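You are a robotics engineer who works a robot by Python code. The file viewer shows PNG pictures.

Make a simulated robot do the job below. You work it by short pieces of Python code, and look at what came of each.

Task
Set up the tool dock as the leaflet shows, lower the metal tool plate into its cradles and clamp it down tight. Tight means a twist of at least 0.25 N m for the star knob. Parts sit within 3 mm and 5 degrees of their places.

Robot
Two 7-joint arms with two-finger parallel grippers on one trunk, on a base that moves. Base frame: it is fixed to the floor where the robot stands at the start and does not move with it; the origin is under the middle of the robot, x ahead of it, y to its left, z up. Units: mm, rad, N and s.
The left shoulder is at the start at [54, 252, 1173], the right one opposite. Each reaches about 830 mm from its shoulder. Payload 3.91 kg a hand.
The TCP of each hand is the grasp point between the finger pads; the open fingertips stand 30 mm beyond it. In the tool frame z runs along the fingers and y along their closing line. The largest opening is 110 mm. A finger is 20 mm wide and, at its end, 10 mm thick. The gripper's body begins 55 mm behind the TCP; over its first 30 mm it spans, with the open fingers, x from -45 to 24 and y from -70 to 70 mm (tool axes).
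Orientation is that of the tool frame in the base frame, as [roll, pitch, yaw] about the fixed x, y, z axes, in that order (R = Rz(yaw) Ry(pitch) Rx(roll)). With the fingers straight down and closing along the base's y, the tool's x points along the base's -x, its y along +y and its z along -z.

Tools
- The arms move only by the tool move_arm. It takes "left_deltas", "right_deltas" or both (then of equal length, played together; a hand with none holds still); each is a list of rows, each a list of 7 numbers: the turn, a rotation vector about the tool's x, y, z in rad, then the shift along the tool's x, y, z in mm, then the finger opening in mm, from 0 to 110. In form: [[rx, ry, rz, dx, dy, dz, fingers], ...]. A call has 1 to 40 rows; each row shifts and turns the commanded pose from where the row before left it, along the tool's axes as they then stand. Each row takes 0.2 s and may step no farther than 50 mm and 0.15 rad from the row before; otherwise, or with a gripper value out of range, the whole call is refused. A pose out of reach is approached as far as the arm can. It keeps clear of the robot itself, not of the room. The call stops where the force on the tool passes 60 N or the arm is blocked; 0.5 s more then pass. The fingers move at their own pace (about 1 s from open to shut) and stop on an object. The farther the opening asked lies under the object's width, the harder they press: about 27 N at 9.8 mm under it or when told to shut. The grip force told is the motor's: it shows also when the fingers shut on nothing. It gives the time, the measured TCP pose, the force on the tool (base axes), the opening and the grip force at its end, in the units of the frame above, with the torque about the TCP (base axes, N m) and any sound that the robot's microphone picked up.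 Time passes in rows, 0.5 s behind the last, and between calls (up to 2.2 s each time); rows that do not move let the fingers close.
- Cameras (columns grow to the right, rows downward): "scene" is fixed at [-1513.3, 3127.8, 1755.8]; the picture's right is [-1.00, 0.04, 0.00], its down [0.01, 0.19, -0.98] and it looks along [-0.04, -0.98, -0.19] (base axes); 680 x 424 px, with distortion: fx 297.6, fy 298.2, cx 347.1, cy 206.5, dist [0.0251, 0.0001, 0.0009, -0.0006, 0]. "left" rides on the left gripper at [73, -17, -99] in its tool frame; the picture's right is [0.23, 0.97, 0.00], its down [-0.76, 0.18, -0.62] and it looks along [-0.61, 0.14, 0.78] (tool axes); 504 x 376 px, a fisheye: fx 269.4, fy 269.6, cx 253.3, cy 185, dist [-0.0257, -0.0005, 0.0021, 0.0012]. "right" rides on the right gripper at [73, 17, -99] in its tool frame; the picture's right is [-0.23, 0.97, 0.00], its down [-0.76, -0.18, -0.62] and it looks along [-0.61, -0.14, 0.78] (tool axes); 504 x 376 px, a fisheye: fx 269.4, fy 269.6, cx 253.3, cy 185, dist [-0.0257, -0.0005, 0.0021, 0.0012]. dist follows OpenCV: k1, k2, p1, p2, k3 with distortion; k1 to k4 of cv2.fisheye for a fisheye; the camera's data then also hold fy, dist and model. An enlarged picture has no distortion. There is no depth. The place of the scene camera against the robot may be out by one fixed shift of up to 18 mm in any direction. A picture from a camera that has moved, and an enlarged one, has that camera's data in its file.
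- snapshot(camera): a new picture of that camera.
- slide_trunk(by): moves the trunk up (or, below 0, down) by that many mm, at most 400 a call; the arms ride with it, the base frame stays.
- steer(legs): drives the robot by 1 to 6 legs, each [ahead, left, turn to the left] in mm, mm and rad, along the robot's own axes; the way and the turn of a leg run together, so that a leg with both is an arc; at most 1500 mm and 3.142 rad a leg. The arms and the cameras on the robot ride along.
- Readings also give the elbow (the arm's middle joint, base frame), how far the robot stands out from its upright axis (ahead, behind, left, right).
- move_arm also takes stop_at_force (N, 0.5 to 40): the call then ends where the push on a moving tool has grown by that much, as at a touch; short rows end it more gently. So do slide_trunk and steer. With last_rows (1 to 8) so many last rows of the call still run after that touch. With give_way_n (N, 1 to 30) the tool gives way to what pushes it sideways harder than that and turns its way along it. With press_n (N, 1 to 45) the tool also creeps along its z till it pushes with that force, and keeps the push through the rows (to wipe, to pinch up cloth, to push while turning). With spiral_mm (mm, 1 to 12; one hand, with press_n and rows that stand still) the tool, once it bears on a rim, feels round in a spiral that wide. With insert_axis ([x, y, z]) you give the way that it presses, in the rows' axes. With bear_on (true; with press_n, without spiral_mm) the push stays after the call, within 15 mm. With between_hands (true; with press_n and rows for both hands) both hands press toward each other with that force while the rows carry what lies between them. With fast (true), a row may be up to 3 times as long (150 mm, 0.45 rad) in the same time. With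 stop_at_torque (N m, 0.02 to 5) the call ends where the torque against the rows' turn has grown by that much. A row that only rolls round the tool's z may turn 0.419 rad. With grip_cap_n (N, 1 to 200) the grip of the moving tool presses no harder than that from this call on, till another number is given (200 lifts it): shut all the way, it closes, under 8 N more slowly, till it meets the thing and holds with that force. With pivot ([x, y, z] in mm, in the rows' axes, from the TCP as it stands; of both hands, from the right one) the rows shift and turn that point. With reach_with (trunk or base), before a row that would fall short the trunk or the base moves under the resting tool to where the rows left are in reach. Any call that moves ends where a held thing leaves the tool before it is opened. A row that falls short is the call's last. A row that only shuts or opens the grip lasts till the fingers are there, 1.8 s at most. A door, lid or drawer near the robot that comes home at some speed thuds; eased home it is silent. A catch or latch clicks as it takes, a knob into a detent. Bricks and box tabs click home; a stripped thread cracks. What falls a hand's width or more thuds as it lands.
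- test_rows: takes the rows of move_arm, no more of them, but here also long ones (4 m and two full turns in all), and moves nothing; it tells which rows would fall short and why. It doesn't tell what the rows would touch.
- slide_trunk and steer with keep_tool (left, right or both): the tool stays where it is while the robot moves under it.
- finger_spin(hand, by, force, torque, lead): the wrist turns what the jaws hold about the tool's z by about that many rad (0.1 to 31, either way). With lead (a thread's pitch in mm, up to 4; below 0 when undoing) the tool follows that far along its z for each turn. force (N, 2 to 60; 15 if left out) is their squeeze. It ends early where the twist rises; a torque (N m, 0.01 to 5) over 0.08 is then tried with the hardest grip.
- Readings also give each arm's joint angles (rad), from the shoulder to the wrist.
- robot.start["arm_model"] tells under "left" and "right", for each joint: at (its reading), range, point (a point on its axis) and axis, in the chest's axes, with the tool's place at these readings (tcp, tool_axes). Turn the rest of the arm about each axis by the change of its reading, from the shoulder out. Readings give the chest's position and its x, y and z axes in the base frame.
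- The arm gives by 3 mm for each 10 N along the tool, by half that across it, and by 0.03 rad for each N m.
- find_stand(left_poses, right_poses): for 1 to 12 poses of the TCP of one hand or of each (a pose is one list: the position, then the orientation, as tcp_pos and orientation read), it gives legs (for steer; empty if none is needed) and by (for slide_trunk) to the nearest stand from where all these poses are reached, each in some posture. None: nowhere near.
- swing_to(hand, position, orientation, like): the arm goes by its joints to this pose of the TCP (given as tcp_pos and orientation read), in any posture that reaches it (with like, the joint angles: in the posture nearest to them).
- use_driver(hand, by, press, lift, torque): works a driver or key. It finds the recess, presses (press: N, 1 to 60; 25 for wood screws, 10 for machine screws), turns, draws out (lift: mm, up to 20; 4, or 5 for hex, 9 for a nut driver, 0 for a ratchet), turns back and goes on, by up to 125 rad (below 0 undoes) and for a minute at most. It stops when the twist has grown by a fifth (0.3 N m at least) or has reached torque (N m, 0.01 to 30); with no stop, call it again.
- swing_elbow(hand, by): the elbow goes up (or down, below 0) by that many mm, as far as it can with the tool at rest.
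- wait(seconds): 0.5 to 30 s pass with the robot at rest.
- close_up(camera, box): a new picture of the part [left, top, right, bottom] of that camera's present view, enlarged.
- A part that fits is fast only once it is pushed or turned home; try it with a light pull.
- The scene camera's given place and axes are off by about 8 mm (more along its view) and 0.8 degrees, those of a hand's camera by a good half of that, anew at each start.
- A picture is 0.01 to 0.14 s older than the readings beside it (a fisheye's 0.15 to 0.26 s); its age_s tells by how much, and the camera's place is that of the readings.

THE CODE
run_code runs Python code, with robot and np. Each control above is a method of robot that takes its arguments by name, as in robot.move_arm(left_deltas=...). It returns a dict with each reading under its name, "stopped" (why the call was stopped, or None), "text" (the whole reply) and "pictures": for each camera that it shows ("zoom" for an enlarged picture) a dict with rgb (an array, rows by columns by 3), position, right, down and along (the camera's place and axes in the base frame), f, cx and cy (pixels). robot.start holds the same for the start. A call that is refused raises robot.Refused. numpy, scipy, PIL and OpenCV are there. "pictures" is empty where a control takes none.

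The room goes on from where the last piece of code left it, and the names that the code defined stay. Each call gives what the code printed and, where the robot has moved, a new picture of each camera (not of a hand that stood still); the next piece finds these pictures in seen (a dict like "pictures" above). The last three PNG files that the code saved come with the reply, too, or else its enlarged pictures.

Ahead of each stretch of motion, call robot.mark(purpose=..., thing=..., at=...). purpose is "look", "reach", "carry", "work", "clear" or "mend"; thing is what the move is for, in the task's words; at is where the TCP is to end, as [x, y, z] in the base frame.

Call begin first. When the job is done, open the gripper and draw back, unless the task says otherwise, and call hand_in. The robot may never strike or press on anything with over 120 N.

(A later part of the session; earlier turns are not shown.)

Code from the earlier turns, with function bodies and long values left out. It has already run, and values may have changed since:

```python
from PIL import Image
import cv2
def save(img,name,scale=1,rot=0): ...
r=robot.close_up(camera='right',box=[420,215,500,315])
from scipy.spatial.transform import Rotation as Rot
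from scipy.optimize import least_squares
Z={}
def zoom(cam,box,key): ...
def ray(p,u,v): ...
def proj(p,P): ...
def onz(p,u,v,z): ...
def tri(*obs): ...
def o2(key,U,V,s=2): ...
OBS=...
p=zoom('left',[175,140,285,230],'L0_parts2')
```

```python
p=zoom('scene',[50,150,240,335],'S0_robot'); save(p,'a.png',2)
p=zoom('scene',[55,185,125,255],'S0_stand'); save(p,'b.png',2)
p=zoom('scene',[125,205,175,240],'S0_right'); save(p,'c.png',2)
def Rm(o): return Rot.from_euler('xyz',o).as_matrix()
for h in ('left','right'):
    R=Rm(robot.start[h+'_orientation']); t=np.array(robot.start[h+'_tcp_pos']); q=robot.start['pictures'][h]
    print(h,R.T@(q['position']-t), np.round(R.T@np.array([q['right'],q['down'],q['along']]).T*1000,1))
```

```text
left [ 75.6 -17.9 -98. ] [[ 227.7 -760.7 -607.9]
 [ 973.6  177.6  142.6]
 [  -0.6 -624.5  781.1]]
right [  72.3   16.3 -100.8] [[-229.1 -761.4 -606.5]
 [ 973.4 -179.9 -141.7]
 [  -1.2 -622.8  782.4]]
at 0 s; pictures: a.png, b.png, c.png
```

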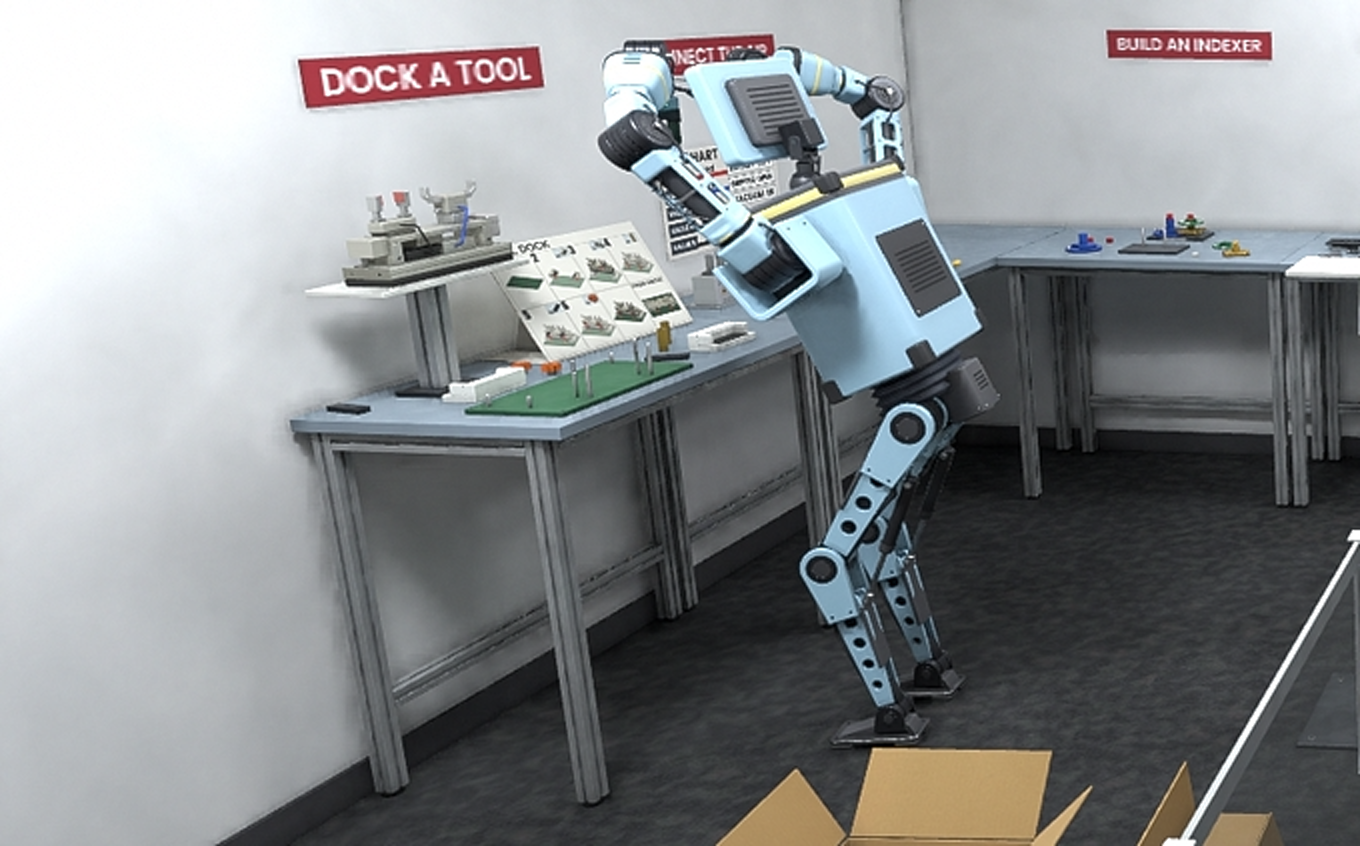

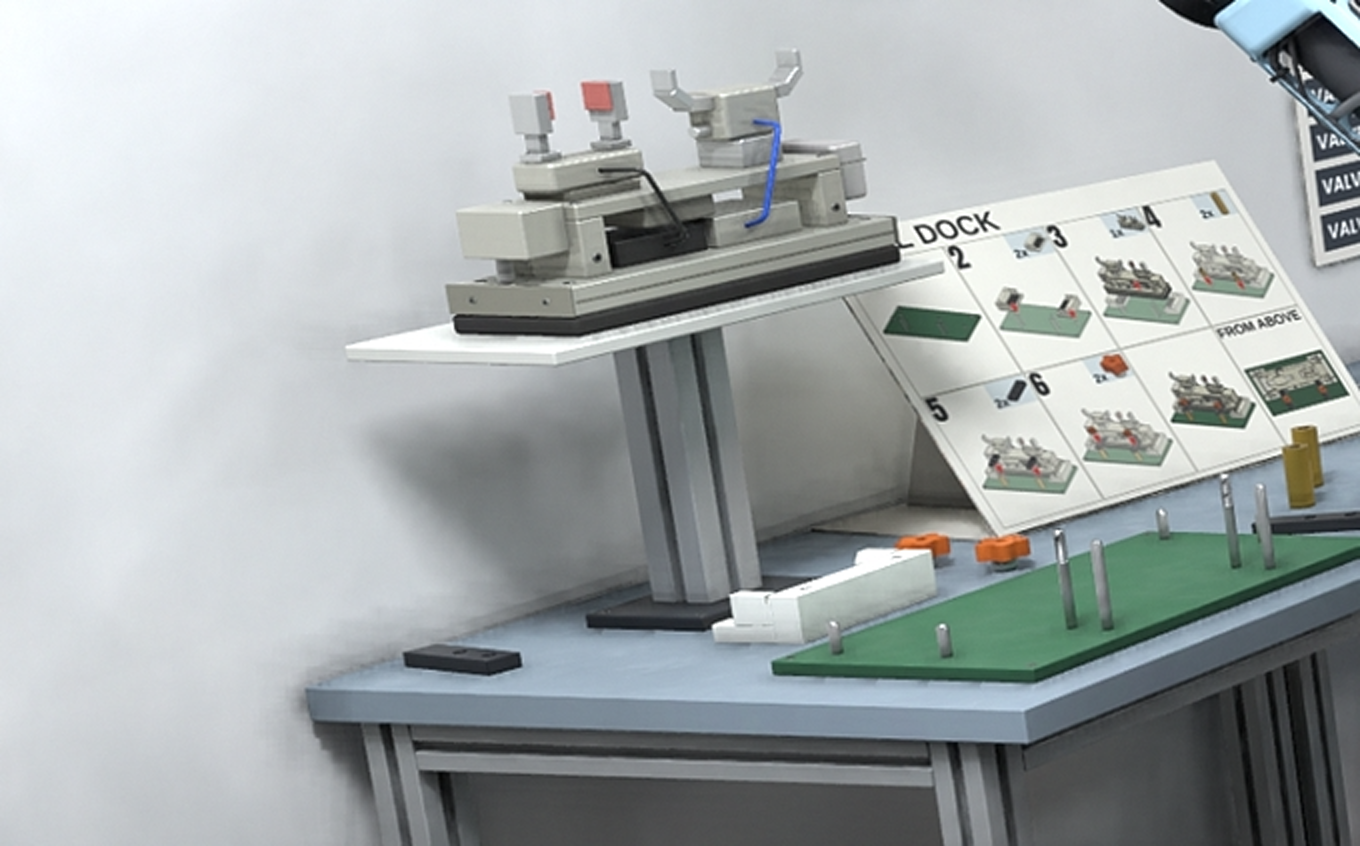

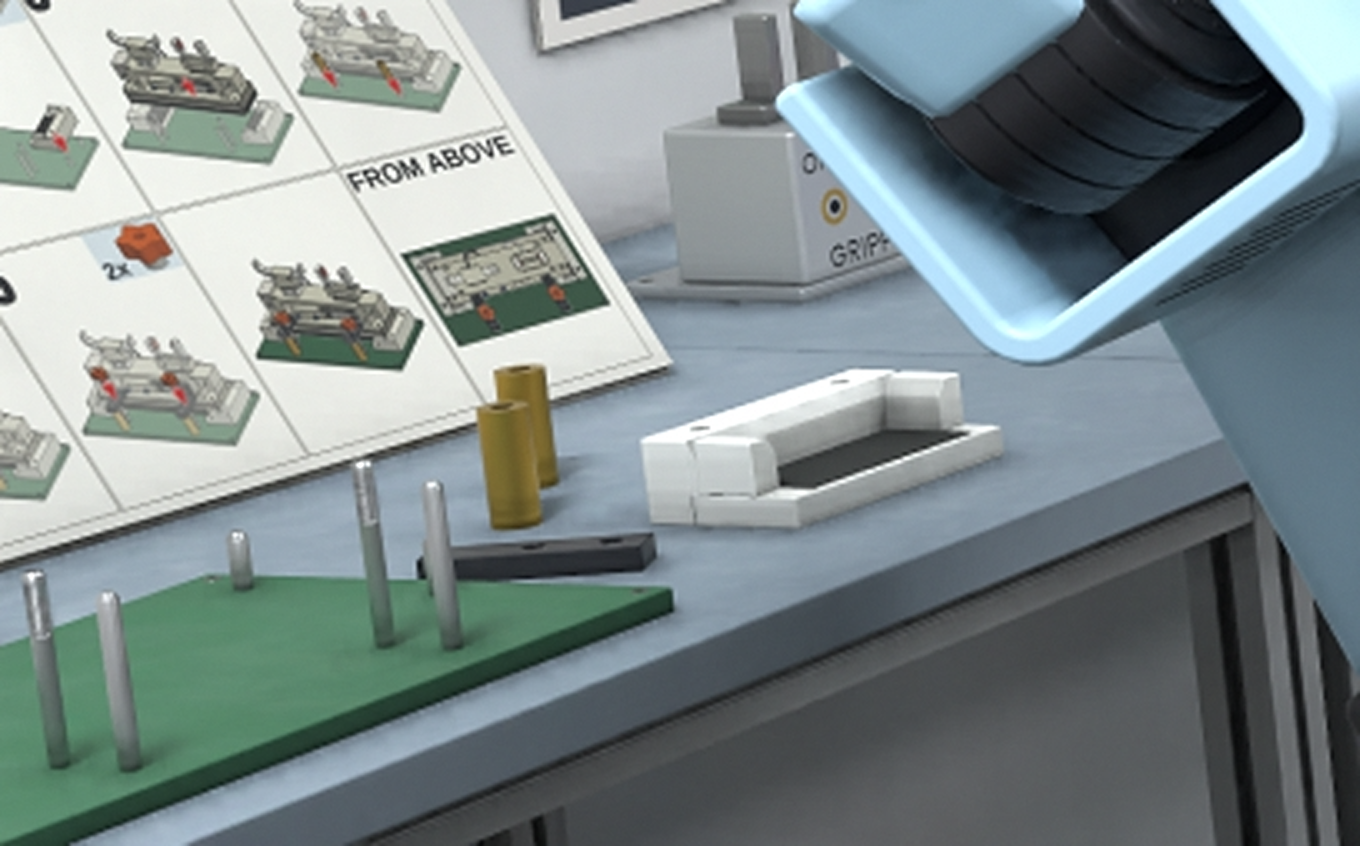

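```python
p=zoom('right',[430,222,485,312],'R0_tool'); save(p,'a.png',2)
p=zoom('scene',[60,190,116,220],'S0_tool'); save(p,'b.png',2)
p=zoom('scene',[56,228,100,252],'S0_left'); save(p,'c.png',2)
```

```text
at 0 s; pictures: a.png, b.png, c.png
```

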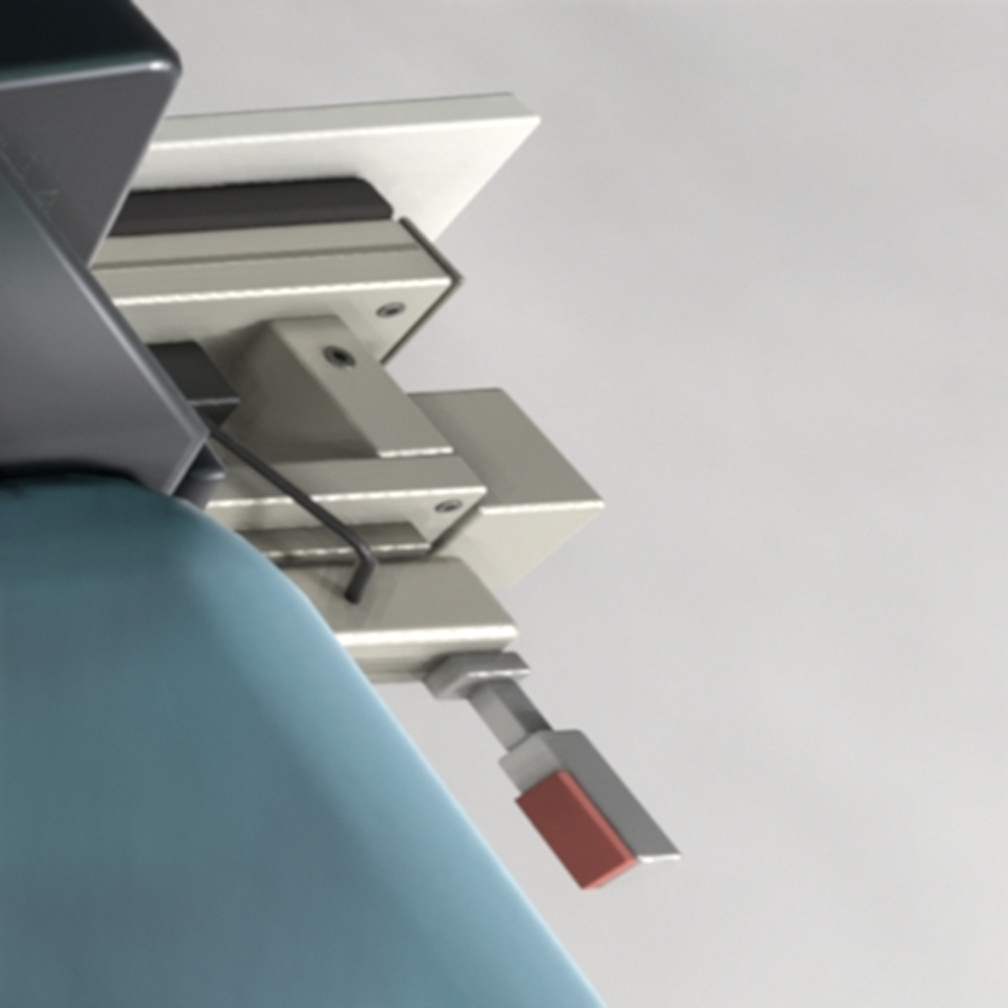

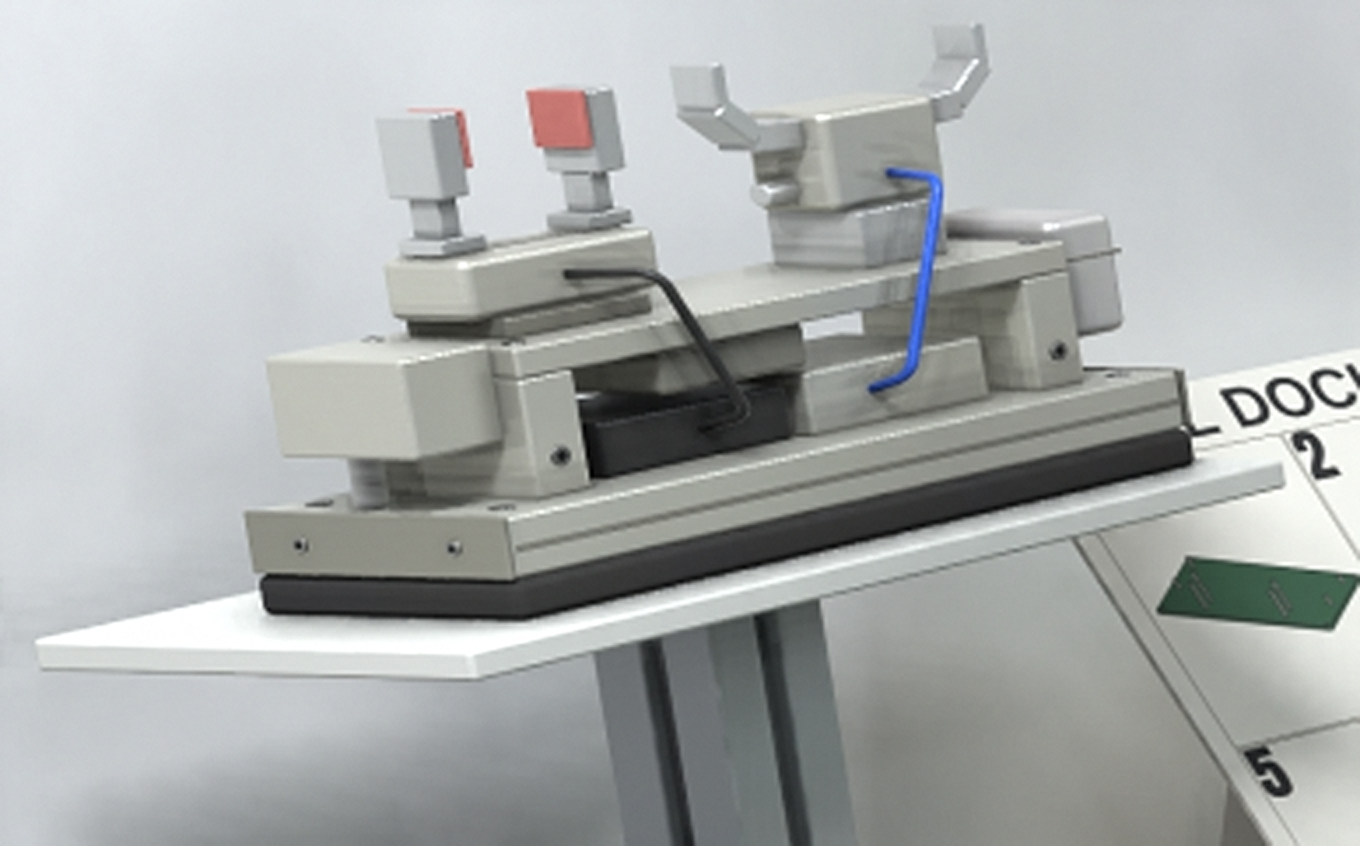

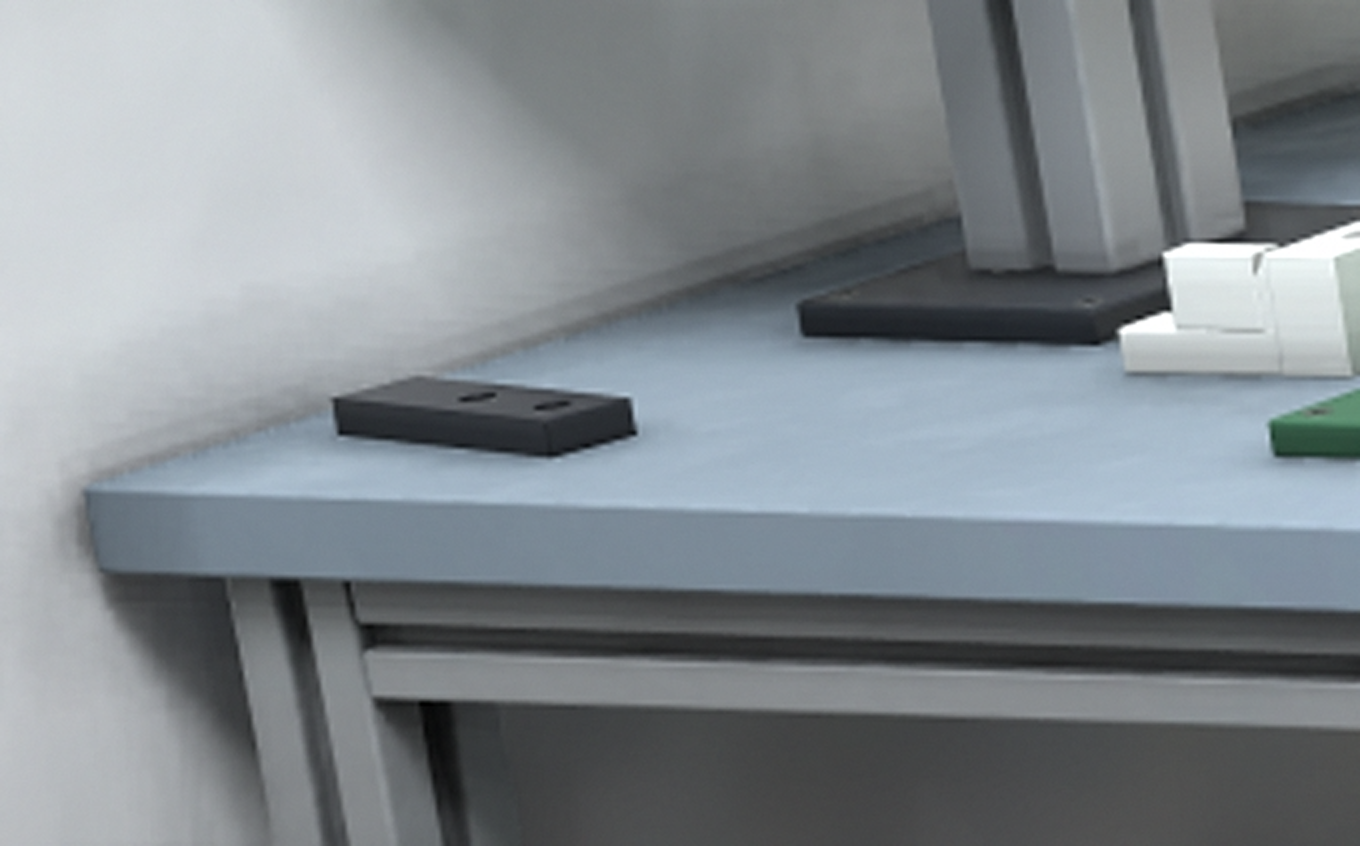

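```python
OBS['scr_FR']['S0_right']=(638,590)
OBS.update({
'crR_h1':{'L0_parts':(302,470),'R0_parts':(177,495),'S0_right':(841,381)},
'crR_h2':{'L0_parts':(567,568),'R0_parts':(479,473),'S0_right':(701,428)},
'spA':{'L0_parts':(636,781),'R0_parts':(600,692),'S0_right':(503,406)},
'spB':{'L0_parts':(462,823),'R0_parts':(401,825),'S0_right':(520,368)},
'barR_h1':{'L0_parts':(853,573),'R0_parts':(784,322),'S0_right':(610,538)},
'barR_h2':{'L0_parts':(878,651),'R0_parts':(824,403),'S0_right':(535,544)},
'knobA':{'L0_base':(227,786),'S0_base':(694,414)},
'crL_h2':{'L0_base':(403,856),'S0_base':(491,435)},
'barL_h1':{'L0_parts2':(868,798),'S0_left':(552,405)},
'barL_h2':{'L0_parts2':(826,847),'S0_left':(477,397)},
'st_FL':{'L0_parts2':(629,599),'S0_left':(1090,301)},
'st_BL':{'L0_parts2':(560,757),'S0_left':(845,295)},
'shelf_FL':{'R0_tool':(540,119),'S0_tool':(473,657)},
'tp_scrFL':{'R0_tool':(390,310),'S0_tool':(501,507)},
'tp_postL':{'R0_tool':(340,356),'S0_tool':(561,455)},
'tp_upFL':{'R0_tool':(448,506),'S0_tool':(512,342)},
'tp_blkFL':{'R0_tool':(604,504),'S0_tool':(400,363)},
'tp_blkFLb':{'R0_tool':(499,389),'S0_tool':(416,459)},
'tp_hose':{'R0_tool':(352,600),'S0_tool':(567,274)},
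})
SAMEZ=[['scr_FR','scr_FL','scr_BR','scr_BL'],['pinR','pinL'],['studR','studL'],['dowRF','dowRB','dowLF','dowLB'],['crR_h1','crR_h2','crL_h1','crL_h2'],['spA','spB'],['knobA','knobB'],['st_FL','st_BL']]
CAL={'left':np.zeros(6),'right':np.zeros(6),'scene':np.zeros(6)}
def corr(p,c=None):
    if c is None: c=CAL[p['cam']]
    A=np.array([p['right'],p['down'],p['along']],float).T
    U,_,Vt=np.linalg.svd(A); A=U@Vt
    B=A@Rot.from_rotvec(c[:3]).as_matrix()
    q={k:v for k,v in p.items()}
    q['position']=np.array(p['position'])+A@c[3:]; q['right'],q['down'],q['along']=B.T
    return q
PT={}
SC={}
def pix(key,U,V):
    s=SC.get(key,2); return np.array([(U+0.5)/s-0.5,(V+0.5)/s-0.5])
def BA(verbose=True,extra=None):
    names=[k for k,v in OBS.items() if len(v)>=2]
    X0=[]
    for k in names:
        X0.append(PT[k] if k in PT else tri(*[(corr(Z[a]),*pix(a,*b)) for a,b in OBS[k].items()])[0])
    x0=np.concatenate([CAL['left'],CAL['right'],CAL['scene'],np.ravel(X0)])
    keys=set(a for k in names for a in OBS[k])
    def f(x,det=False):
        c={'left':x[:6],'right':x[6:12],'scene':x[12:18]}
        P=dict(zip(names,x[18:].reshape(-1,3)))
        C={a:corr(Z[a],c[Z[a]['cam']]) for a in keys}
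        r=[];D={}
        for k in names:
            for a,b in OBS[k].items():
                dist=abs((P[k]-C[a]['position'])@C[a]['along'])
                e=(proj(C[a],P[k])-pix(a,*b))*dist/C[a]['f']
                sg=0.8 if Z[a]['cam']=='scene' else 0.5
                r+=list(e/sg); D[k,a]=e
        for h in ('left','right'):
            r+=list(c[h][:3]/0.006)+list(c[h][3:]/3.0)
        r+=list(c['scene'][:3]/0.01)+list(c['scene'][3:]/14.)
        for g in SAMEZ:
            g=[k for k in g if k in P]
            if len(g)>1:
                zm=np.mean([P[k][2] for k in g]); r+=[(P[k][2]-zm)/0.2 for k in g]
        if extra: r+=extra(P,c)
        return D if det else np.array(r)
    s=least_squares(f,x0,x_scale=np.concatenate([[.003]*3+[1]*3]*3+[np.ones(3*len(names))]),loss='soft_l1',f_scale=2)
    x=s.x;CAL['left']=x[:6];CAL['right']=x[6:12];CAL['scene']=x[12:18]
    PT.update(dict(zip(names,x[18:].reshape(-1,3))))
    cov=np.linalg.inv(s.jac.T@s.jac); sd=np.sqrt(np.diag(cov))
    if verbose:
        D=f(x,True)
        for h in CAL: print(h,np.round(np.degrees(CAL[h][:3]),2).tolist(),CAL[h][3:])
        for i,k in enumerate(names): print(k,PT[k],'sd',sd[18+3*i:21+3*i],{a:round(float(np.linalg.norm(D[k,a])),1) for a in OBS[k]})
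    return s.cost
print(BA())
```

```text
left [-0.54, 0.21, -0.18] [-2.9  4.6  1.6]
right [-0.08, -0.14, -0.01] [ 0.9 -5.7 -2. ]
scene [-0.08, 0.54, -0.53] [ 5.  -1.5  3.5]
scr_FR [434.  -46.  871.4] sd [3.5 2.9 3.7] {'L0_base': 0.0, 'R0_base': 0.3, 'S0_right': 0.9}
scr_FL [474.  313.1 871.4] sd [3.6 3.3 3.7] {'L0_base': 0.3, 'R0_base': 0.1, 'S0_base': 0.5}
scr_BR [629.4 -67.7 871.4] sd [3.9 3.2 3.7] {'L0_base': 0.3, 'R0_base': 0.2, 'S0_base': 0.4}
scr_BL [669.2 291.4 871.4] sd [4.  3.4 3.7] {'L0_base': 0.2, 'R0_base': 0.0, 'S0_base': 0.4}
pinR [458.3  44.7 944.8] sd [3.4 2.8 3.5] {'L0_base': 0.4, 'R0_base': 0.2, 'S0_base': 0.9}
studR [487.9  41.1 952.9] sd [3.4 2.8 3.5] {'L0_base': 0.1, 'R0_base': 0.1, 'S0_base': 0.3}
pinL [477.5 219.2 944.8] sd [3.5 3.  3.5] {'L0_base': 0.1, 'R0_base': 0.1, 'S0_base': 0.2}
studL [507.5 215.8 953. ] sd [3.5 3.  3.5] {'L0_base': 0.2, 'R0_base': 0.2, 'S0_base': 0.4}
dowRF [515.8 -41.4 896.9] sd [3.6 3.  3.7] {'L0_base': 0.1, 'R0_base': 0.1}
dowRB [604.6 -51.3 896.9] sd [3.8 3.1 3.7] {'L0_base': 0.2, 'R0_base': 0.2, 'S0_base': 0.2}
dowLF [552.6 290.2 896.9] sd [3.7 3.3 3.7] {'L0_base': 0.1, 'R0_base': 0.1, 'S0_base': 0.1}
dowLB [642.2 280.5 896.9] sd [3.9 3.3 3.7] {'L0_base': 0.2, 'R0_base': 0.1, 'S0_base': 0.4}
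knobB [772.5  -0.7 885.9] sd [4.2 3.4 3.8] {'L0_base': 0.3, 'R0_base': 0.3, 'S0_base': 0.0}
crL_h1 [724.1 193.8 899.8] sd [4.1 3.3 3.7] {'L0_base': 0.4, 'R0_base': 0.1, 'S0_base': 1.1}
crR_h1 [ 494.7 -313.4  899.8] sd [3.7 3.5 3.7] {'L0_parts': 0.1, 'R0_parts': 0.1, 'S0_right': 0.5}
crR_h2 [ 508.  -224.8  899.8] sd [3.6 3.3 3.7] {'L0_parts': 0.2, 'R0_parts': 0.3, 'S0_right': 0.5}
spA [ 580.8 -202.2  915.8] sd [3.8 3.3 3.7] {'L0_parts': 0.1, 'R0_parts': 0.1, 'S0_right': 0.1}
spB [ 615.9 -273.6  915.8] sd [4.  3.6 3.7] {'L0_parts': 0.3, 'R0_parts': 0.2, 'S0_right': 0.1}
barR_h1 [ 494.6 -129.2  872.8] sd [3.6 3.1 3.8] {'L0_parts': 0.3, 'R0_parts': 0.2, 'S0_right': 0.8}
barR_h2 [ 522.9 -120.4  872.5] sd [3.7 3.1 3.8] {'L0_parts': 0.2, 'R0_parts': 0.1, 'S0_right': 0.2}
knobA [702.7   4.6 885.9] sd [4.  3.3 3.8] {'L0_base': 0.2, 'S0_base': 0.4}
crL_h2 [717.  104.1 899.9] sd [4.1 3.3 3.7] {'L0_base': 0.1, 'S0_base': 4.4}
barL_h1 [902.5 281.8 870.8] sd [4.6 3.7 3.9] {'L0_parts2': 0.1, 'S0_left': 0.1}
barL_h2 [931.6 273.2 871. ] sd [4.7 3.8 4. ] {'L0_parts2': 0.1, 'S0_left': 0.2}
st_FL [825.3 173.9 871. ] sd [4.4 3.5 3.9] {'L0_parts2': 0.0, 'S0_left': 0.1}
st_BL [907.  165.1 871. ] sd [4.6 3.6 3.9] {'L0_parts2': 0.2, 'S0_left': 0.5}
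shelf_FL [ 796.7  305.6 1117.9] sd [4.1 3.4 3.4] {'R0_tool': 0.4, 'S0_tool': 1.4}
tp_scrFL [ 827.7  244.4 1159.1] sd [4.1 3.4 3.3] {'R0_tool': 0.2, 'S0_tool': 0.6}
tp_postL [ 824.   218.8 1173.7] sd [4.1 3.3 3.3] {'R0_tool': 0.2, 'S0_tool': 0.5}
tp_upFL [ 833.4  220.8 1216.9] sd [4.1 3.3 3.2] {'R0_tool': 0.2, 'S0_tool': 0.6}
tp_blkFL [ 839.8  263.2 1217.7] sd [4.1 3.4 3.2] {'R0_tool': 0.1, 'S0_tool': 0.3}
tp_blkFLb [ 839.9  263.  1181.4] sd [4.1 3.4 3.3] {'R0_tool': 0.0, 'S0_tool': 0.0}
tp_hose [ 839.8  183.5 1237. ] sd [4.1 3.3 3.2] {'R0_tool': 0.1, 'S0_tool': 0.5}
24.694817616785407
at 0 s; pictures: none, as the robot has not moved
```

```python
def oz(key,U,V,z): return onz(corr(Z[key]),*pix(key,U,V),z)
def opl(key,U,V,P0,n):
    o,d=ray(corr(Z[key]),*pix(key,U,V)); n=np.array(n,float); return o+d*((np.array(P0)-o)@n)/(d@n)
def T(*obs): return tri(*[(corr(Z[a]),*pix(a,U,V)) for a,U,V in obs])
u=PT['scr_FL']-PT['scr_FR']+PT['scr_BL']-PT['scr_BR'];u[2]=0;u/=np.linalg.norm(u); v=np.array([u[1],-u[0],0]); print('u',u*1000,np.degrees(np.arctan2(u[0],u[1])))
O=(PT['dowRF']+PT['dowRB']+PT['dowLF']+PT['dowLB'])/4; O[2]=PT['scr_FR'][2]; print('O',O)
def loc(P): d=np.array(P)-O; return np.array([d@v,d@u,d[2]])
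for k in PT: print(k,loc(PT[k]))
print('shelf BL',oz('S0_tool',38,645,1117.9),'FR',oz('S0_tool',1281,463,1117.9), loc(oz('S0_tool',38,645,1117.9)),loc(oz('S0_tool',1281,463,1117.9)))
print('shelf bottom',T(('R0_tool',512,94),('S0_tool',475,680)))
print('table FL corner',T(('S0_stand',1026,712),('L0_base',1008,402)))
print('tp lower FL top',T(('R0_tool',463,279),('S0_tool',508,521)))
for n,(U,V),z in [('lowBL',(246,512),1159.1),('lowFL',(508,521),1159.1),('lowFR',(1183,370),1159.1),('scrBL',(320,503),1159.1),('scrFR',(1115,374),1159.1),('blkBL',(267,360),1217.7),('upscrBL',(373,339),1216.9),('upscrFR',(1030,242),1216.9),('blkFR',(1105,213),1217.7)]:
    P=oz('S0_tool',U,V,z); print(n,P,loc(P))
print('postR', opl('S0_tool',1059,350,PT['tp_postL'],v), oz('S0_tool',1059,350,1173.7))
```

```text
u [110.5 993.9   0. ] 6.342049934473285
O [578.8 119.5 871.4]
scr_FR [-125.6 -180.5    0. ]
scr_FL [-125.6  180.8   -0. ]
scr_BR [  70.9 -180.5   -0. ]
scr_BL [ 70.9 180.8  -0. ]
pinR [-111.5  -87.7   73.3]
studR [-81.7 -88.   81.5]
pinL [-111.7   87.8   73.4]
studL [-81.5  87.8  81.6]
dowRF [ -44.8 -166.9   25.5]
dowRB [  44.5 -166.9   25.5]
dowLF [-44.9 166.8  25.5]
dowLB [ 45.2 167.   25.5]
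knobB [205.8 -98.   14.5]
crL_h1 [136.2  89.9  28.3]
crR_h1 [ -35.8 -439.5   28.4]
crR_h2 [ -32.3 -350.    28.4]
spA [  37.5 -319.6   44.4]
spB [  80.2 -386.6   44.4]
barR_h1 [ -56.2 -256.4    1.4]
barR_h2 [ -29.  -244.6    1.1]
knobA [ 135.8 -100.5   14.5]
crL_h2 [139.   -0.   28.5]
barL_h1 [303.8 197.1  -0.6]
barL_h2 [333.7 191.7  -0.4]
st_FL [239.   81.3  -0.4]
st_BL [321.2  81.6  -0.4]
shelf_FL [196.  209.  246.5]
tp_scrFL [233.6 151.6 287.7]
tp_postL [232.7 125.8 302.3]
tp_upFL [241.8 128.8 345.5]
tp_blkFL [243.5 171.7 346.2]
tp_blkFLb [243.7 171.5 310. ]
tp_hose [252.3  92.4 365.6]
shelf BL [ 959.3  292.1 1117.9] FR [ 756.   -48.2 1117.9] [359.1 213.6 246.5] [ 194.6 -147.1  246.5]
shelf bottom (array([ 797.2,  305.4, 1107.9]), [0.0, 0.0])
table FL corner (array([441.5, 350.5, 843.2]), [13.2, 13.2])
tp lower FL top (array([ 813.7,  260.1, 1158.2]), [0.6, 0.6])
lowBL [ 912.9  251.6 1159.1] [317.4 168.1 287.7]
lowFL [ 807.7  267.1 1159.1] [211.2 172.  287.7]
lowFR [ 779.6  -34.7 1159.1] [ 216.6 -131.1  287.7]
scrBL [ 900.   234.9 1159.1] [306.4 150.2 287.7]
scrFR [ 799.9  -25.7 1159.1] [ 235.8 -119.8  287.7]
blkBL [ 889.5  259.6 1217.7] [293.3 173.5 346.3]
upscrBL [ 889.8  212.5 1216.9] [298.9 126.8 345.5]
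upscrFR [ 809.7   -4.5 1216.9] [243.2 -97.8 345.5]
blkFR [ 827.3  -70.3 1217.7] [ 267.9 -161.2  346.3]
postR [ 799.9    2.  1174.1] [ 801.5   -0.1 1173.7]
at 0 s; pictures: none, as the robot has not moved
```

```python
p=zoom('right',[186,198,226,226],'R0_above'); save(p,'a.png',2,2)
p=zoom('scene',[124,154,166,194],'S0_hand'); save(p,'b.png',2)
p=zoom('right',[220,193,260,228],'R0_final'); save(p,'c.png',2,2)
```

```text
at 0 s; pictures: a.png, b.png, c.png
```

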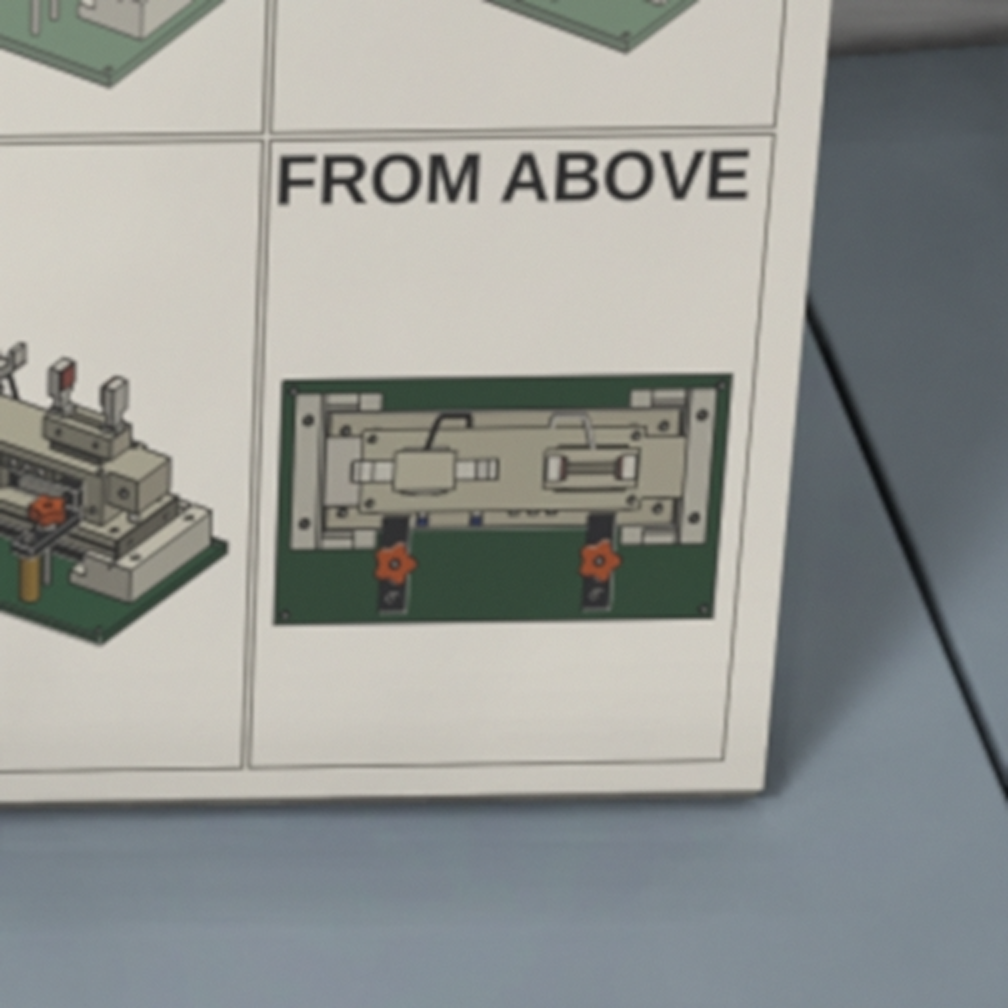

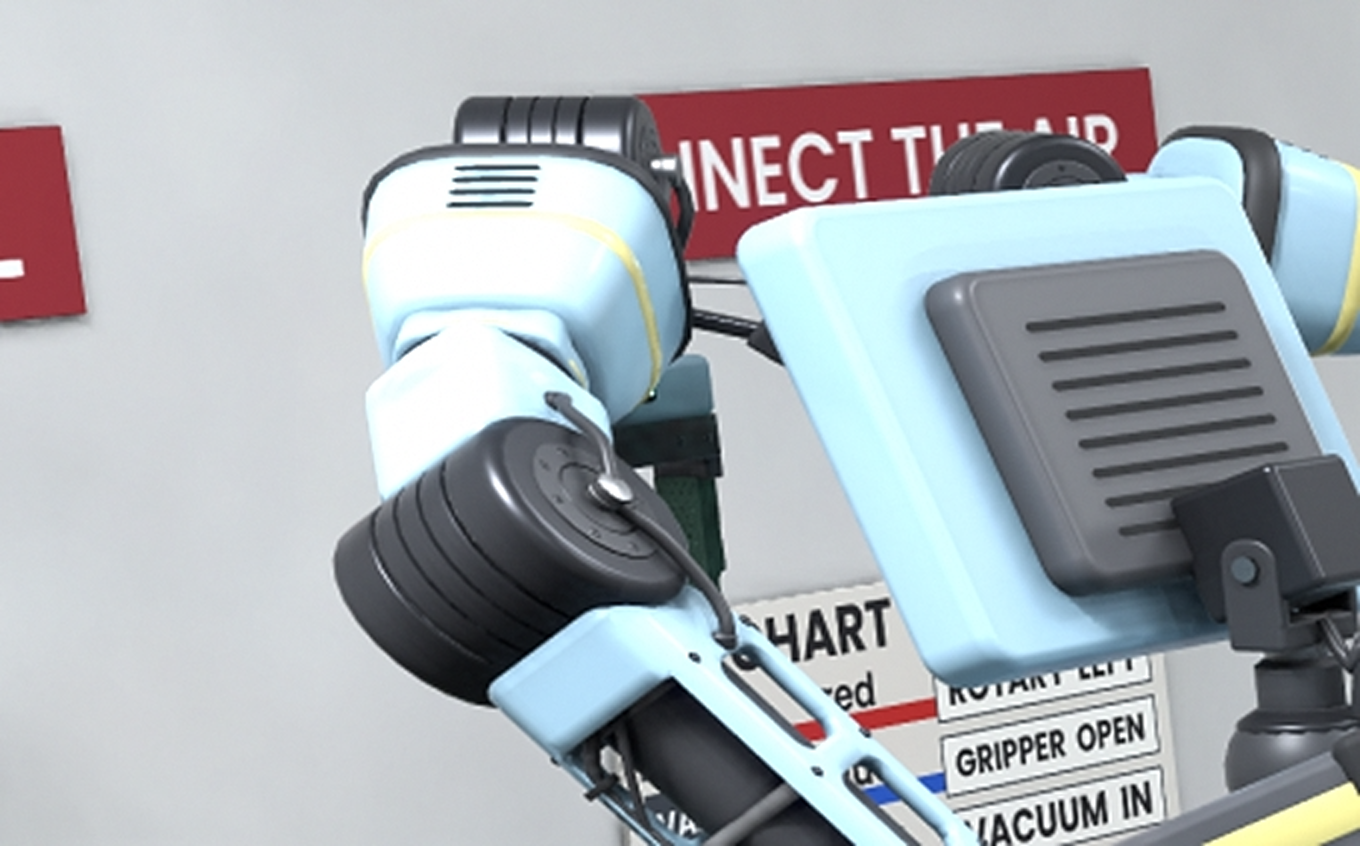

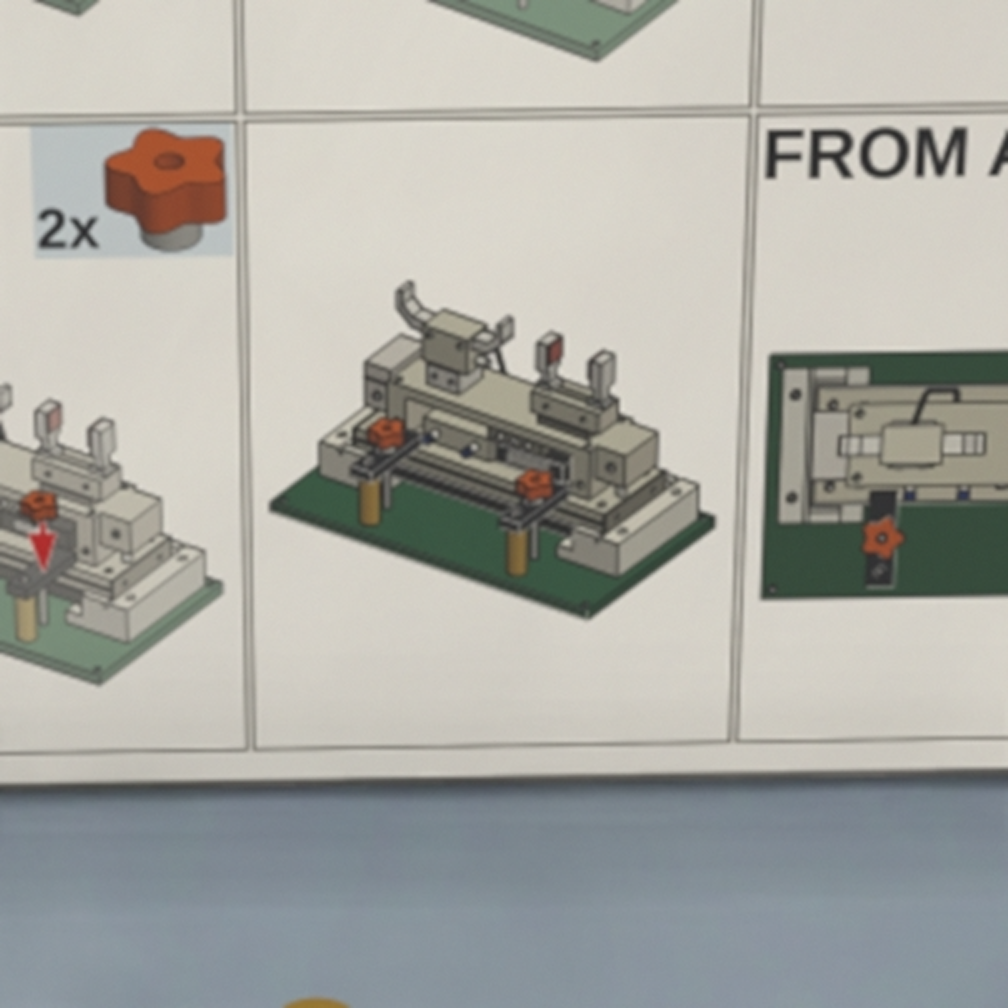

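```python
from PIL import ImageDraw
a=np.array(Image.open('a.png'))
src=np.float32([[293,391],[722,386],[704,609],[285,615]])
S=3
dst=np.float32([[(200-uu)*S,(90-vv)*S] for uu,vv in [(180.7,70.9),(-180.7,70.9),(-180.7,-125.6),(180.7,-125.6)]])
w=cv2.warpPerspective(a,cv2.getPerspectiveTransform(src,dst),(400*S,240*S),flags=cv2.INTER_CUBIC)
im=Image.fromarray(w);d=ImageDraw.Draw(im)
for uu in range(-180,181,20): d.line([((200-uu)*S,0),((200-uu)*S,12)],fill='red'); d.text(((200-uu)*S,14),str(uu),fill='red')
for vv in range(-140,81,20): d.line([(0,(90-vv)*S),(12,(90-vv)*S)],fill='red'); d.text((14,(90-vv)*S),str(vv),fill='red')
im.save('d.png')
def W(vv,uu,z): return O+vv*v+uu*u+np.array([0,0,z-O[2]])
def onv(key,U,V,vv): P=opl(key,U,V,W(vv,0,0),v); l=loc(P); return np.array([l[0],l[1],P[2]])
for n,(U,V),vv in [('redL top',(440,117),260),('redR top',(610,89),260),('redR bot',(625,168),260),('angL tip',(722,64),262),('angL tip2',(710,66),262),('angR tip',(983,24),262),('ang body TL',(820,119),252),('ang body TR',(932,97),252),('ang body BL',(835,210),252),('par body R',(652,230),253),('par body L',(470,268),253),('up FL',(515,352),236),('up FR',(1063,242),236),('up FL b',(520,379),236),('blkR FR',(1105,214),244),('blkR FRb',(1122,326),244),('low FR',(1183,370),218),('low FL',(508,521),218),('foot FL',(525,618),221),('foot FR',(1192,462),221)]:
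    print(n,onv('S0_tool',U,V,vv))
print('table BL',loc(oz('S0_left',85,488,861.4)),'FL',loc(oz('S0_stand',1026,712,861.4)),oz('S0_stand',1026,712,861.4))
print('table front edge',oz('L0_base',500,177,861.4),oz('L0_base',100,40,861.4),oz('L0_parts',1000,275,861.4),oz('L0_parts',330,10,861.4))
print('leaflet', T(('R0_parts',1000,965),('S0_base',685,405)), oz('R0_parts',1000,965,863),oz('L0_parts',22,802,863),oz('L0_base',75,826,863))
```

```text
redL top [ 260.   124.6 1301. ]
redR top [ 260.    55.3 1301.2]
redR bot [ 260.    54.4 1270.7]
angL tip [ 262.     5.3 1303.5]
angL tip2 [ 262.    10.5 1303.5]
angR tip [ 262.  -111.4 1302.8]
ang body TL [ 252.   -22.4 1278. ]
ang body TR [ 252.   -72.9 1279.2]
ang body BL [ 252.   -22.8 1242. ]
par body R [ 253.    54.4 1247. ]
par body L [ 253.   129.5 1245.2]
up FL [ 236.   134.1 1214.8]
up FR [ 236.  -105.1 1215.8]
up FL b [ 236.   133.8 1204.5]
blkR FR [ 244.  -135.1 1222.1]
blkR FRb [ 244.  -135.3 1175.9]
low FR [ 218.  -132.6 1158.8]
low FL [ 218.   165.3 1157.5]
foot FL [ 221.   161.9 1120.1]
foot FR [ 221.  -133.8 1120.3]
table BL [392.5 258.4 -10. ] FL [-185.3  258.8  -10. ] [423.3 397.1 861.4]
table front edge [389.9  86.9 861.4] [379.6 -77.4 861.4] [382.  -78.  861.4] [ 358.3 -294.   861.4]
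leaflet (array([765.2, -79.8, 866.1]), [0.7, 0.7]) [767.  -79.6 863. ] [ 680.2 -492.5  863. ] [765.9 -80.3 863. ]
at 0 s; pictures: d.png
```

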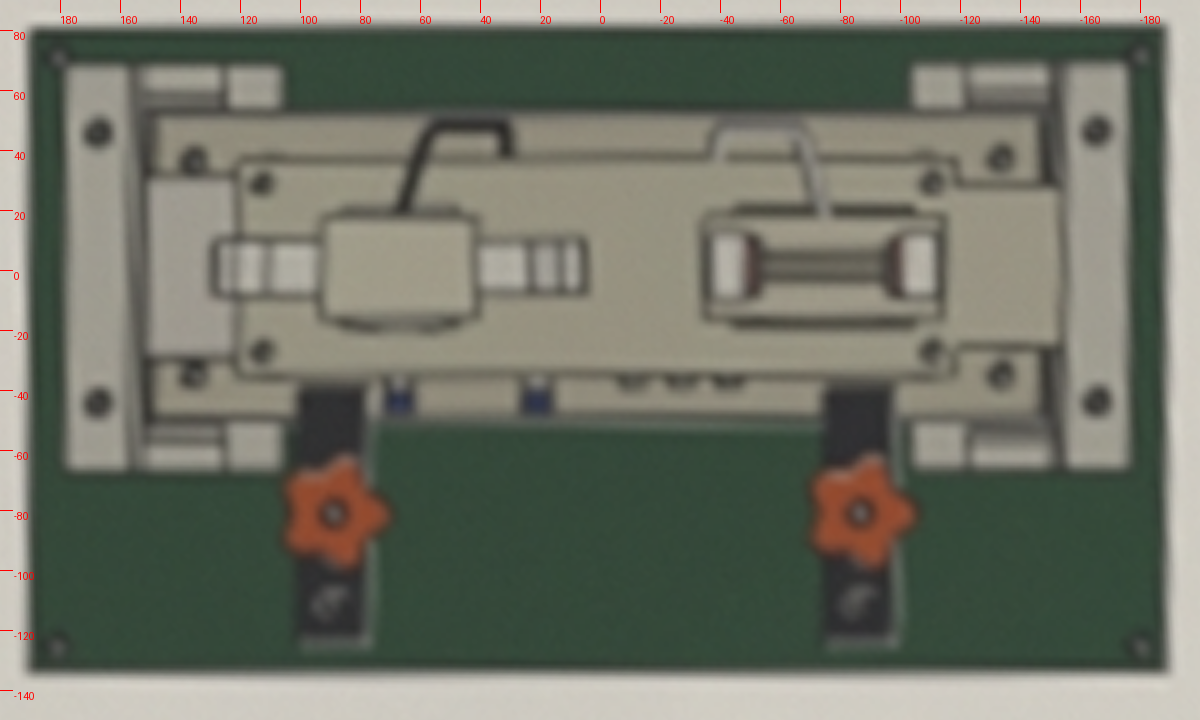

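```python
import time
AM=robot.start['arm_model']
ST=dict(robot.start)
def upd(r):
    for k,val in r.items():
        if k not in('pictures',): ST[k]=val
    return r
def chest(st=None):
    st=st or ST
    return np.array(st['chest position'],float),np.array(st['chest axes'],float).T
def fk(h,q,ch=None):
    m=AM[h]; cp,cR=ch if ch is not None else chest()
    R=np.eye(3);t=np.zeros(3);pts=[];axs=[]
    for i in range(7):
        a=np.array(m['axis'][i]);a=a/np.linalg.norm(a);p=np.array(m['point'][i])
        pts.append(cp+cR@(R@p+t));axs.append(cR@R@a)
        Ri=Rot.from_rotvec(a*(q[i]-m['at'][i])).as_matrix()
        t=R@(p-Ri@p)+t;R=R@Ri
    return cp+cR@(R@np.array(m['tcp'])+t),cR@R@np.array(m['tool_axes']).T,np.array(pts),np.array(axs)
for h in('left','right'):
    P,R,pts,axs=fk(h,ST[h+'_joint angles']);print(P,ST[h+'_tcp_pos'],np.round(R,3).tolist(),pts[3],ST[h+'_elbow'],pts[5])
Rz=lambda d: Rot.from_euler('z',d,degrees=True).as_matrix()
Ry=lambda d: Rot.from_euler('y',d,degrees=True).as_matrix()
Rx=lambda d: Rot.from_euler('x',d,degrees=True).as_matrix()
R0=np.diag([-1.,1,-1])
def ori(yaw,tilt=0): return Rz(yaw)@Ry(-tilt)@R0   # tilt>0: fingers point forward
def eul(R): return Rot.from_matrix(R).as_euler('xyz').tolist()
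def pose(P,R): return list(map(float,P))+eul(R)
print(ori(0,30)[:,2]*100)
Lp=[pose([720,149,907],ori(85.5)),pose([597,285,917],ori(-6.3)),pose([925,275,887],ori(-16.5,45)),pose([500,217,950],ori(-6.3,45)),pose([507,216,980],ori(-6.3))]
Rp=[pose([501,-269,907],ori(81.5)),pose([560,-46,917],ori(-6.3)),pose([616,-274,925],ori(0)),pose([458,45,1000],ori(-6.3)),pose([477,219,1000],ori(-6.3)),pose([703,5,900],ori(0)),pose([772,-1,900],ori(-6,20))]
for a,b in [(Lp,Rp),(Lp[:2],Rp[:2])]:
    r=robot.find_stand(left_poses=a,right_poses=b); print(r['text'])
```

```text
[ 352.5   95.4 1396.6] [352.6, 96.9, 1395.8] [[-1.0, -0.0, -0.001], [-0.0, 1.0, 0.001], [0.001, 0.001, -1.0]] [ 241.4  340.1 1435.3] [239.5, 341.5, 1436.1] [ 352.6   95.2 1586.7]
[ 306.9 -201.  1367.6] [306.0, -199.6, 1367.7] [[-1.0, 0.001, 0.001], [0.001, 1.0, -0.001], [-0.001, -0.001, -1.0]] [ 121.8 -424.4 1452.1] [117.2, -424.0, 1453.7] [ 306.8 -200.8 1557.6]
[ 50.    0.  -86.6]
legs: [[150.0, 225.0, 0.0], [0.0, 0.0, -0.262]]
by: 0.0
legs: [[150.0, 0.0, 0.0]]
by: -100.0
at 0 s; pictures: scene
```

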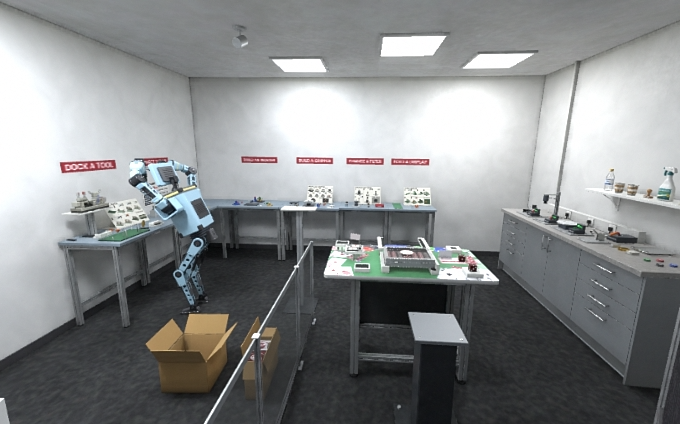

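```python
for n,(U,V),yy in [('chest low front',(826,398),160),('chest low back',(845,396),160),('chest front mid',(790,318),160),('knee',(800,565),130),('head top front',(687,72),130),('head bot',(728,163),130),('toe',(832,742),130),('shoulder guard',(715,262),300)]:
    print(n,opl('S0_robot',U,V,[0,yy,0],[0,1,0]))
LIM={h:np.array(AM[h]['range']) for h in AM}
def ik(h,P,R,q0,ch=None,w=1e-3,marg=0.03):
    lo,hi=LIM[h][:,0]+marg,LIM[h][:,1]-marg
    q0=np.clip(q0,lo+1e-4,hi-1e-4)
    def f(q):
        p,r,_,_=fk(h,q,ch)
        return np.concatenate([(p-P)/100,Rot.from_matrix(r@R.T).as_rotvec(),w*(q-q0)])
    s=least_squares(f,q0,bounds=(lo,hi),max_nfev=60)
    e=f(s.x); return s.x,np.linalg.norm(e[:3])*100,np.linalg.norm(e[3:6])
def ch_at(x,y,hd,dz=0):
    cp,cR=chest(robot.start); return Rz(hd)@(cp+[0,0,dz])+[x,y,0],Rz(hd)@cR
rng=np.random.default_rng(0)
def best(h,P,R,ch,n=6):
    out=[]
    for i in range(n):
        lo,hi=LIM[h][:,0],LIM[h][:,1]
        q0=np.array([rng.uniform(0,1.5),rng.uniform(.3,1.8),rng.uniform(-1,1),1.2,rng.uniform(-1.5,1.5),rng.uniform(-1.5,1.5),rng.uniform(-2,2)])
        q,e,er=ik(h,np.array(P,float),R,q0,ch)
        if e<1 and er<0.01: out.append(q)
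    return out
np.set_printoptions(precision=2)
ch=ch_at(200,50,-6.3)
for h,L in(('left',Lp),('right',Rp)):
    for p in L:
        o=best(h,p[:3],Rm(p[3:]),ch,4); print(h,p[:3])
        for q in o: print('    ',q,fk(h,q,ch)[2][3].round())
np.set_printoptions(precision=1)
```

```text
chest low front [ 21.1 160.  851.6]
chest low back [-19.9 160.  856.1]
chest front mid [  79.6  160.  1031.7]
knee [131.9 130.  449.4]
head top front [ 253.   130.  1556.1]
head bot [ 190.2  130.  1364.1]
toe [103.3 130.    9.6]
shoulder guard [ 141.2  300.  1183.3]
left [720.0, 149.0, 907.0]
     [ 1.33  0.46 -0.91  1.7   1.02 -1.93  2.54] [ 553.  391. 1003.]
     [ 1.51  0.55 -1.17  1.7  -1.94  1.75 -0.51] [ 569.  414. 1051.]
     [ 1.58  0.57 -1.26  1.7  -1.89  1.7  -0.48] [ 573.  419. 1068.]
left [597.0, 285.0, 917.0]
     [ 1.24  1.08 -0.97  2.28  1.28 -1.73  1.08] [ 457.  557. 1066.]
     [ 1.1   1.02 -0.79  2.28 -1.9   1.83 -2.09] [ 451.  548. 1038.]
     [ 1.    0.96 -0.66  2.28  1.2  -1.91  1.02] [ 445.  538. 1015.]
left [925.0, 275.0, 887.0]
     [-1.02  2.49  0.79  1.35 -2.2   0.32 -1.95] [ 578.  447. 1194.]
     [ 1.04  0.33 -0.21  1.35  0.45 -1.15 -0.05] [505. 371. 937.]
     [ 1.19  0.6  -0.68  1.35  0.69 -0.97  0.26] [517. 442. 989.]
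     [-0.96  2.54  0.68  1.35  0.89 -0.27  1.33] [ 582.  435. 1208.]
left [500.0, 217.0, 950.0]
left [507.0, 216.0, 980.0]
right [501.0, -269.0, 907.0]
     [ 0.78  0.93 -0.48  2.39  1.13 -1.98 -0.53] [ 300. -476.  987.]
     [ 1.24  1.17 -1.04  2.39 -1.87  1.65  2.74] [ 317. -516. 1081.]
     [ 1.07  1.12 -0.85  2.39 -1.9   1.73  2.71] [ 311. -509. 1057.]
right [560.0, -46.0, 917.0]
     [ 1.57  0.41 -1.37  2.08  1.26 -1.77  1.6 ] [ 507. -345. 1054.]
     [ 1.36  0.35 -1.15  2.08  1.12 -1.98  1.51] [ 486. -325.  998.]
right [616.0, -274.0, 925.0]
     [ 1.31  0.9  -0.92  1.99  1.25 -1.82  0.81] [ 389. -472. 1049.]
     [ 2.31  0.91 -2.17  1.99  1.62 -1.18  0.9 ] [ 415. -478. 1230.]
     [ 1.14  0.78 -0.68  1.99  1.13 -1.98  0.74] [ 386. -449. 1005.]
right [458.0, 45.0, 1000.0]
     [ 1.64  0.04 -1.29  2.2   1.45 -1.98  2.09] [ 544. -227. 1072.]
     [ 2.03  0.1  -1.55  2.2  -1.51  1.55 -1.03] [ 558. -247. 1194.]
     [ 1.84  0.08 -1.42  2.2  -1.6   1.76 -1.03] [ 556. -242. 1132.]
     [ 1.64  0.04 -1.29  2.2   1.45 -1.98  2.09] [ 544. -227. 1072.]
right [477.0, 219.0, 1000.0]
right [703.0, 5.0, 900.0]
     [ 1.6   0.12 -1.3   1.4   1.16 -1.72  1.09] [ 537. -253. 1058.]
     [ 1.79  0.15 -1.57  1.4  -1.75  1.52 -1.99] [ 551. -263. 1112.]
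     [ 1.63  0.13 -1.34  1.4  -1.95  1.69 -2.04] [ 539. -256. 1066.]
right [772.0, -1.0, 900.0]
     [ 1.6   0.11 -1.34  1.37 -2.29  1.54 -1.97] [ 538. -251. 1059.]
     [ 1.8   0.13 -1.61  1.37  1.07 -1.37  1.29] [ 551. -258. 1113.]
     [ 1.44  0.05 -1.09  1.37  0.62 -1.66  1.03] [ 520. -231. 1015.]
at 0 s; pictures: none, as the robot has not moved
```

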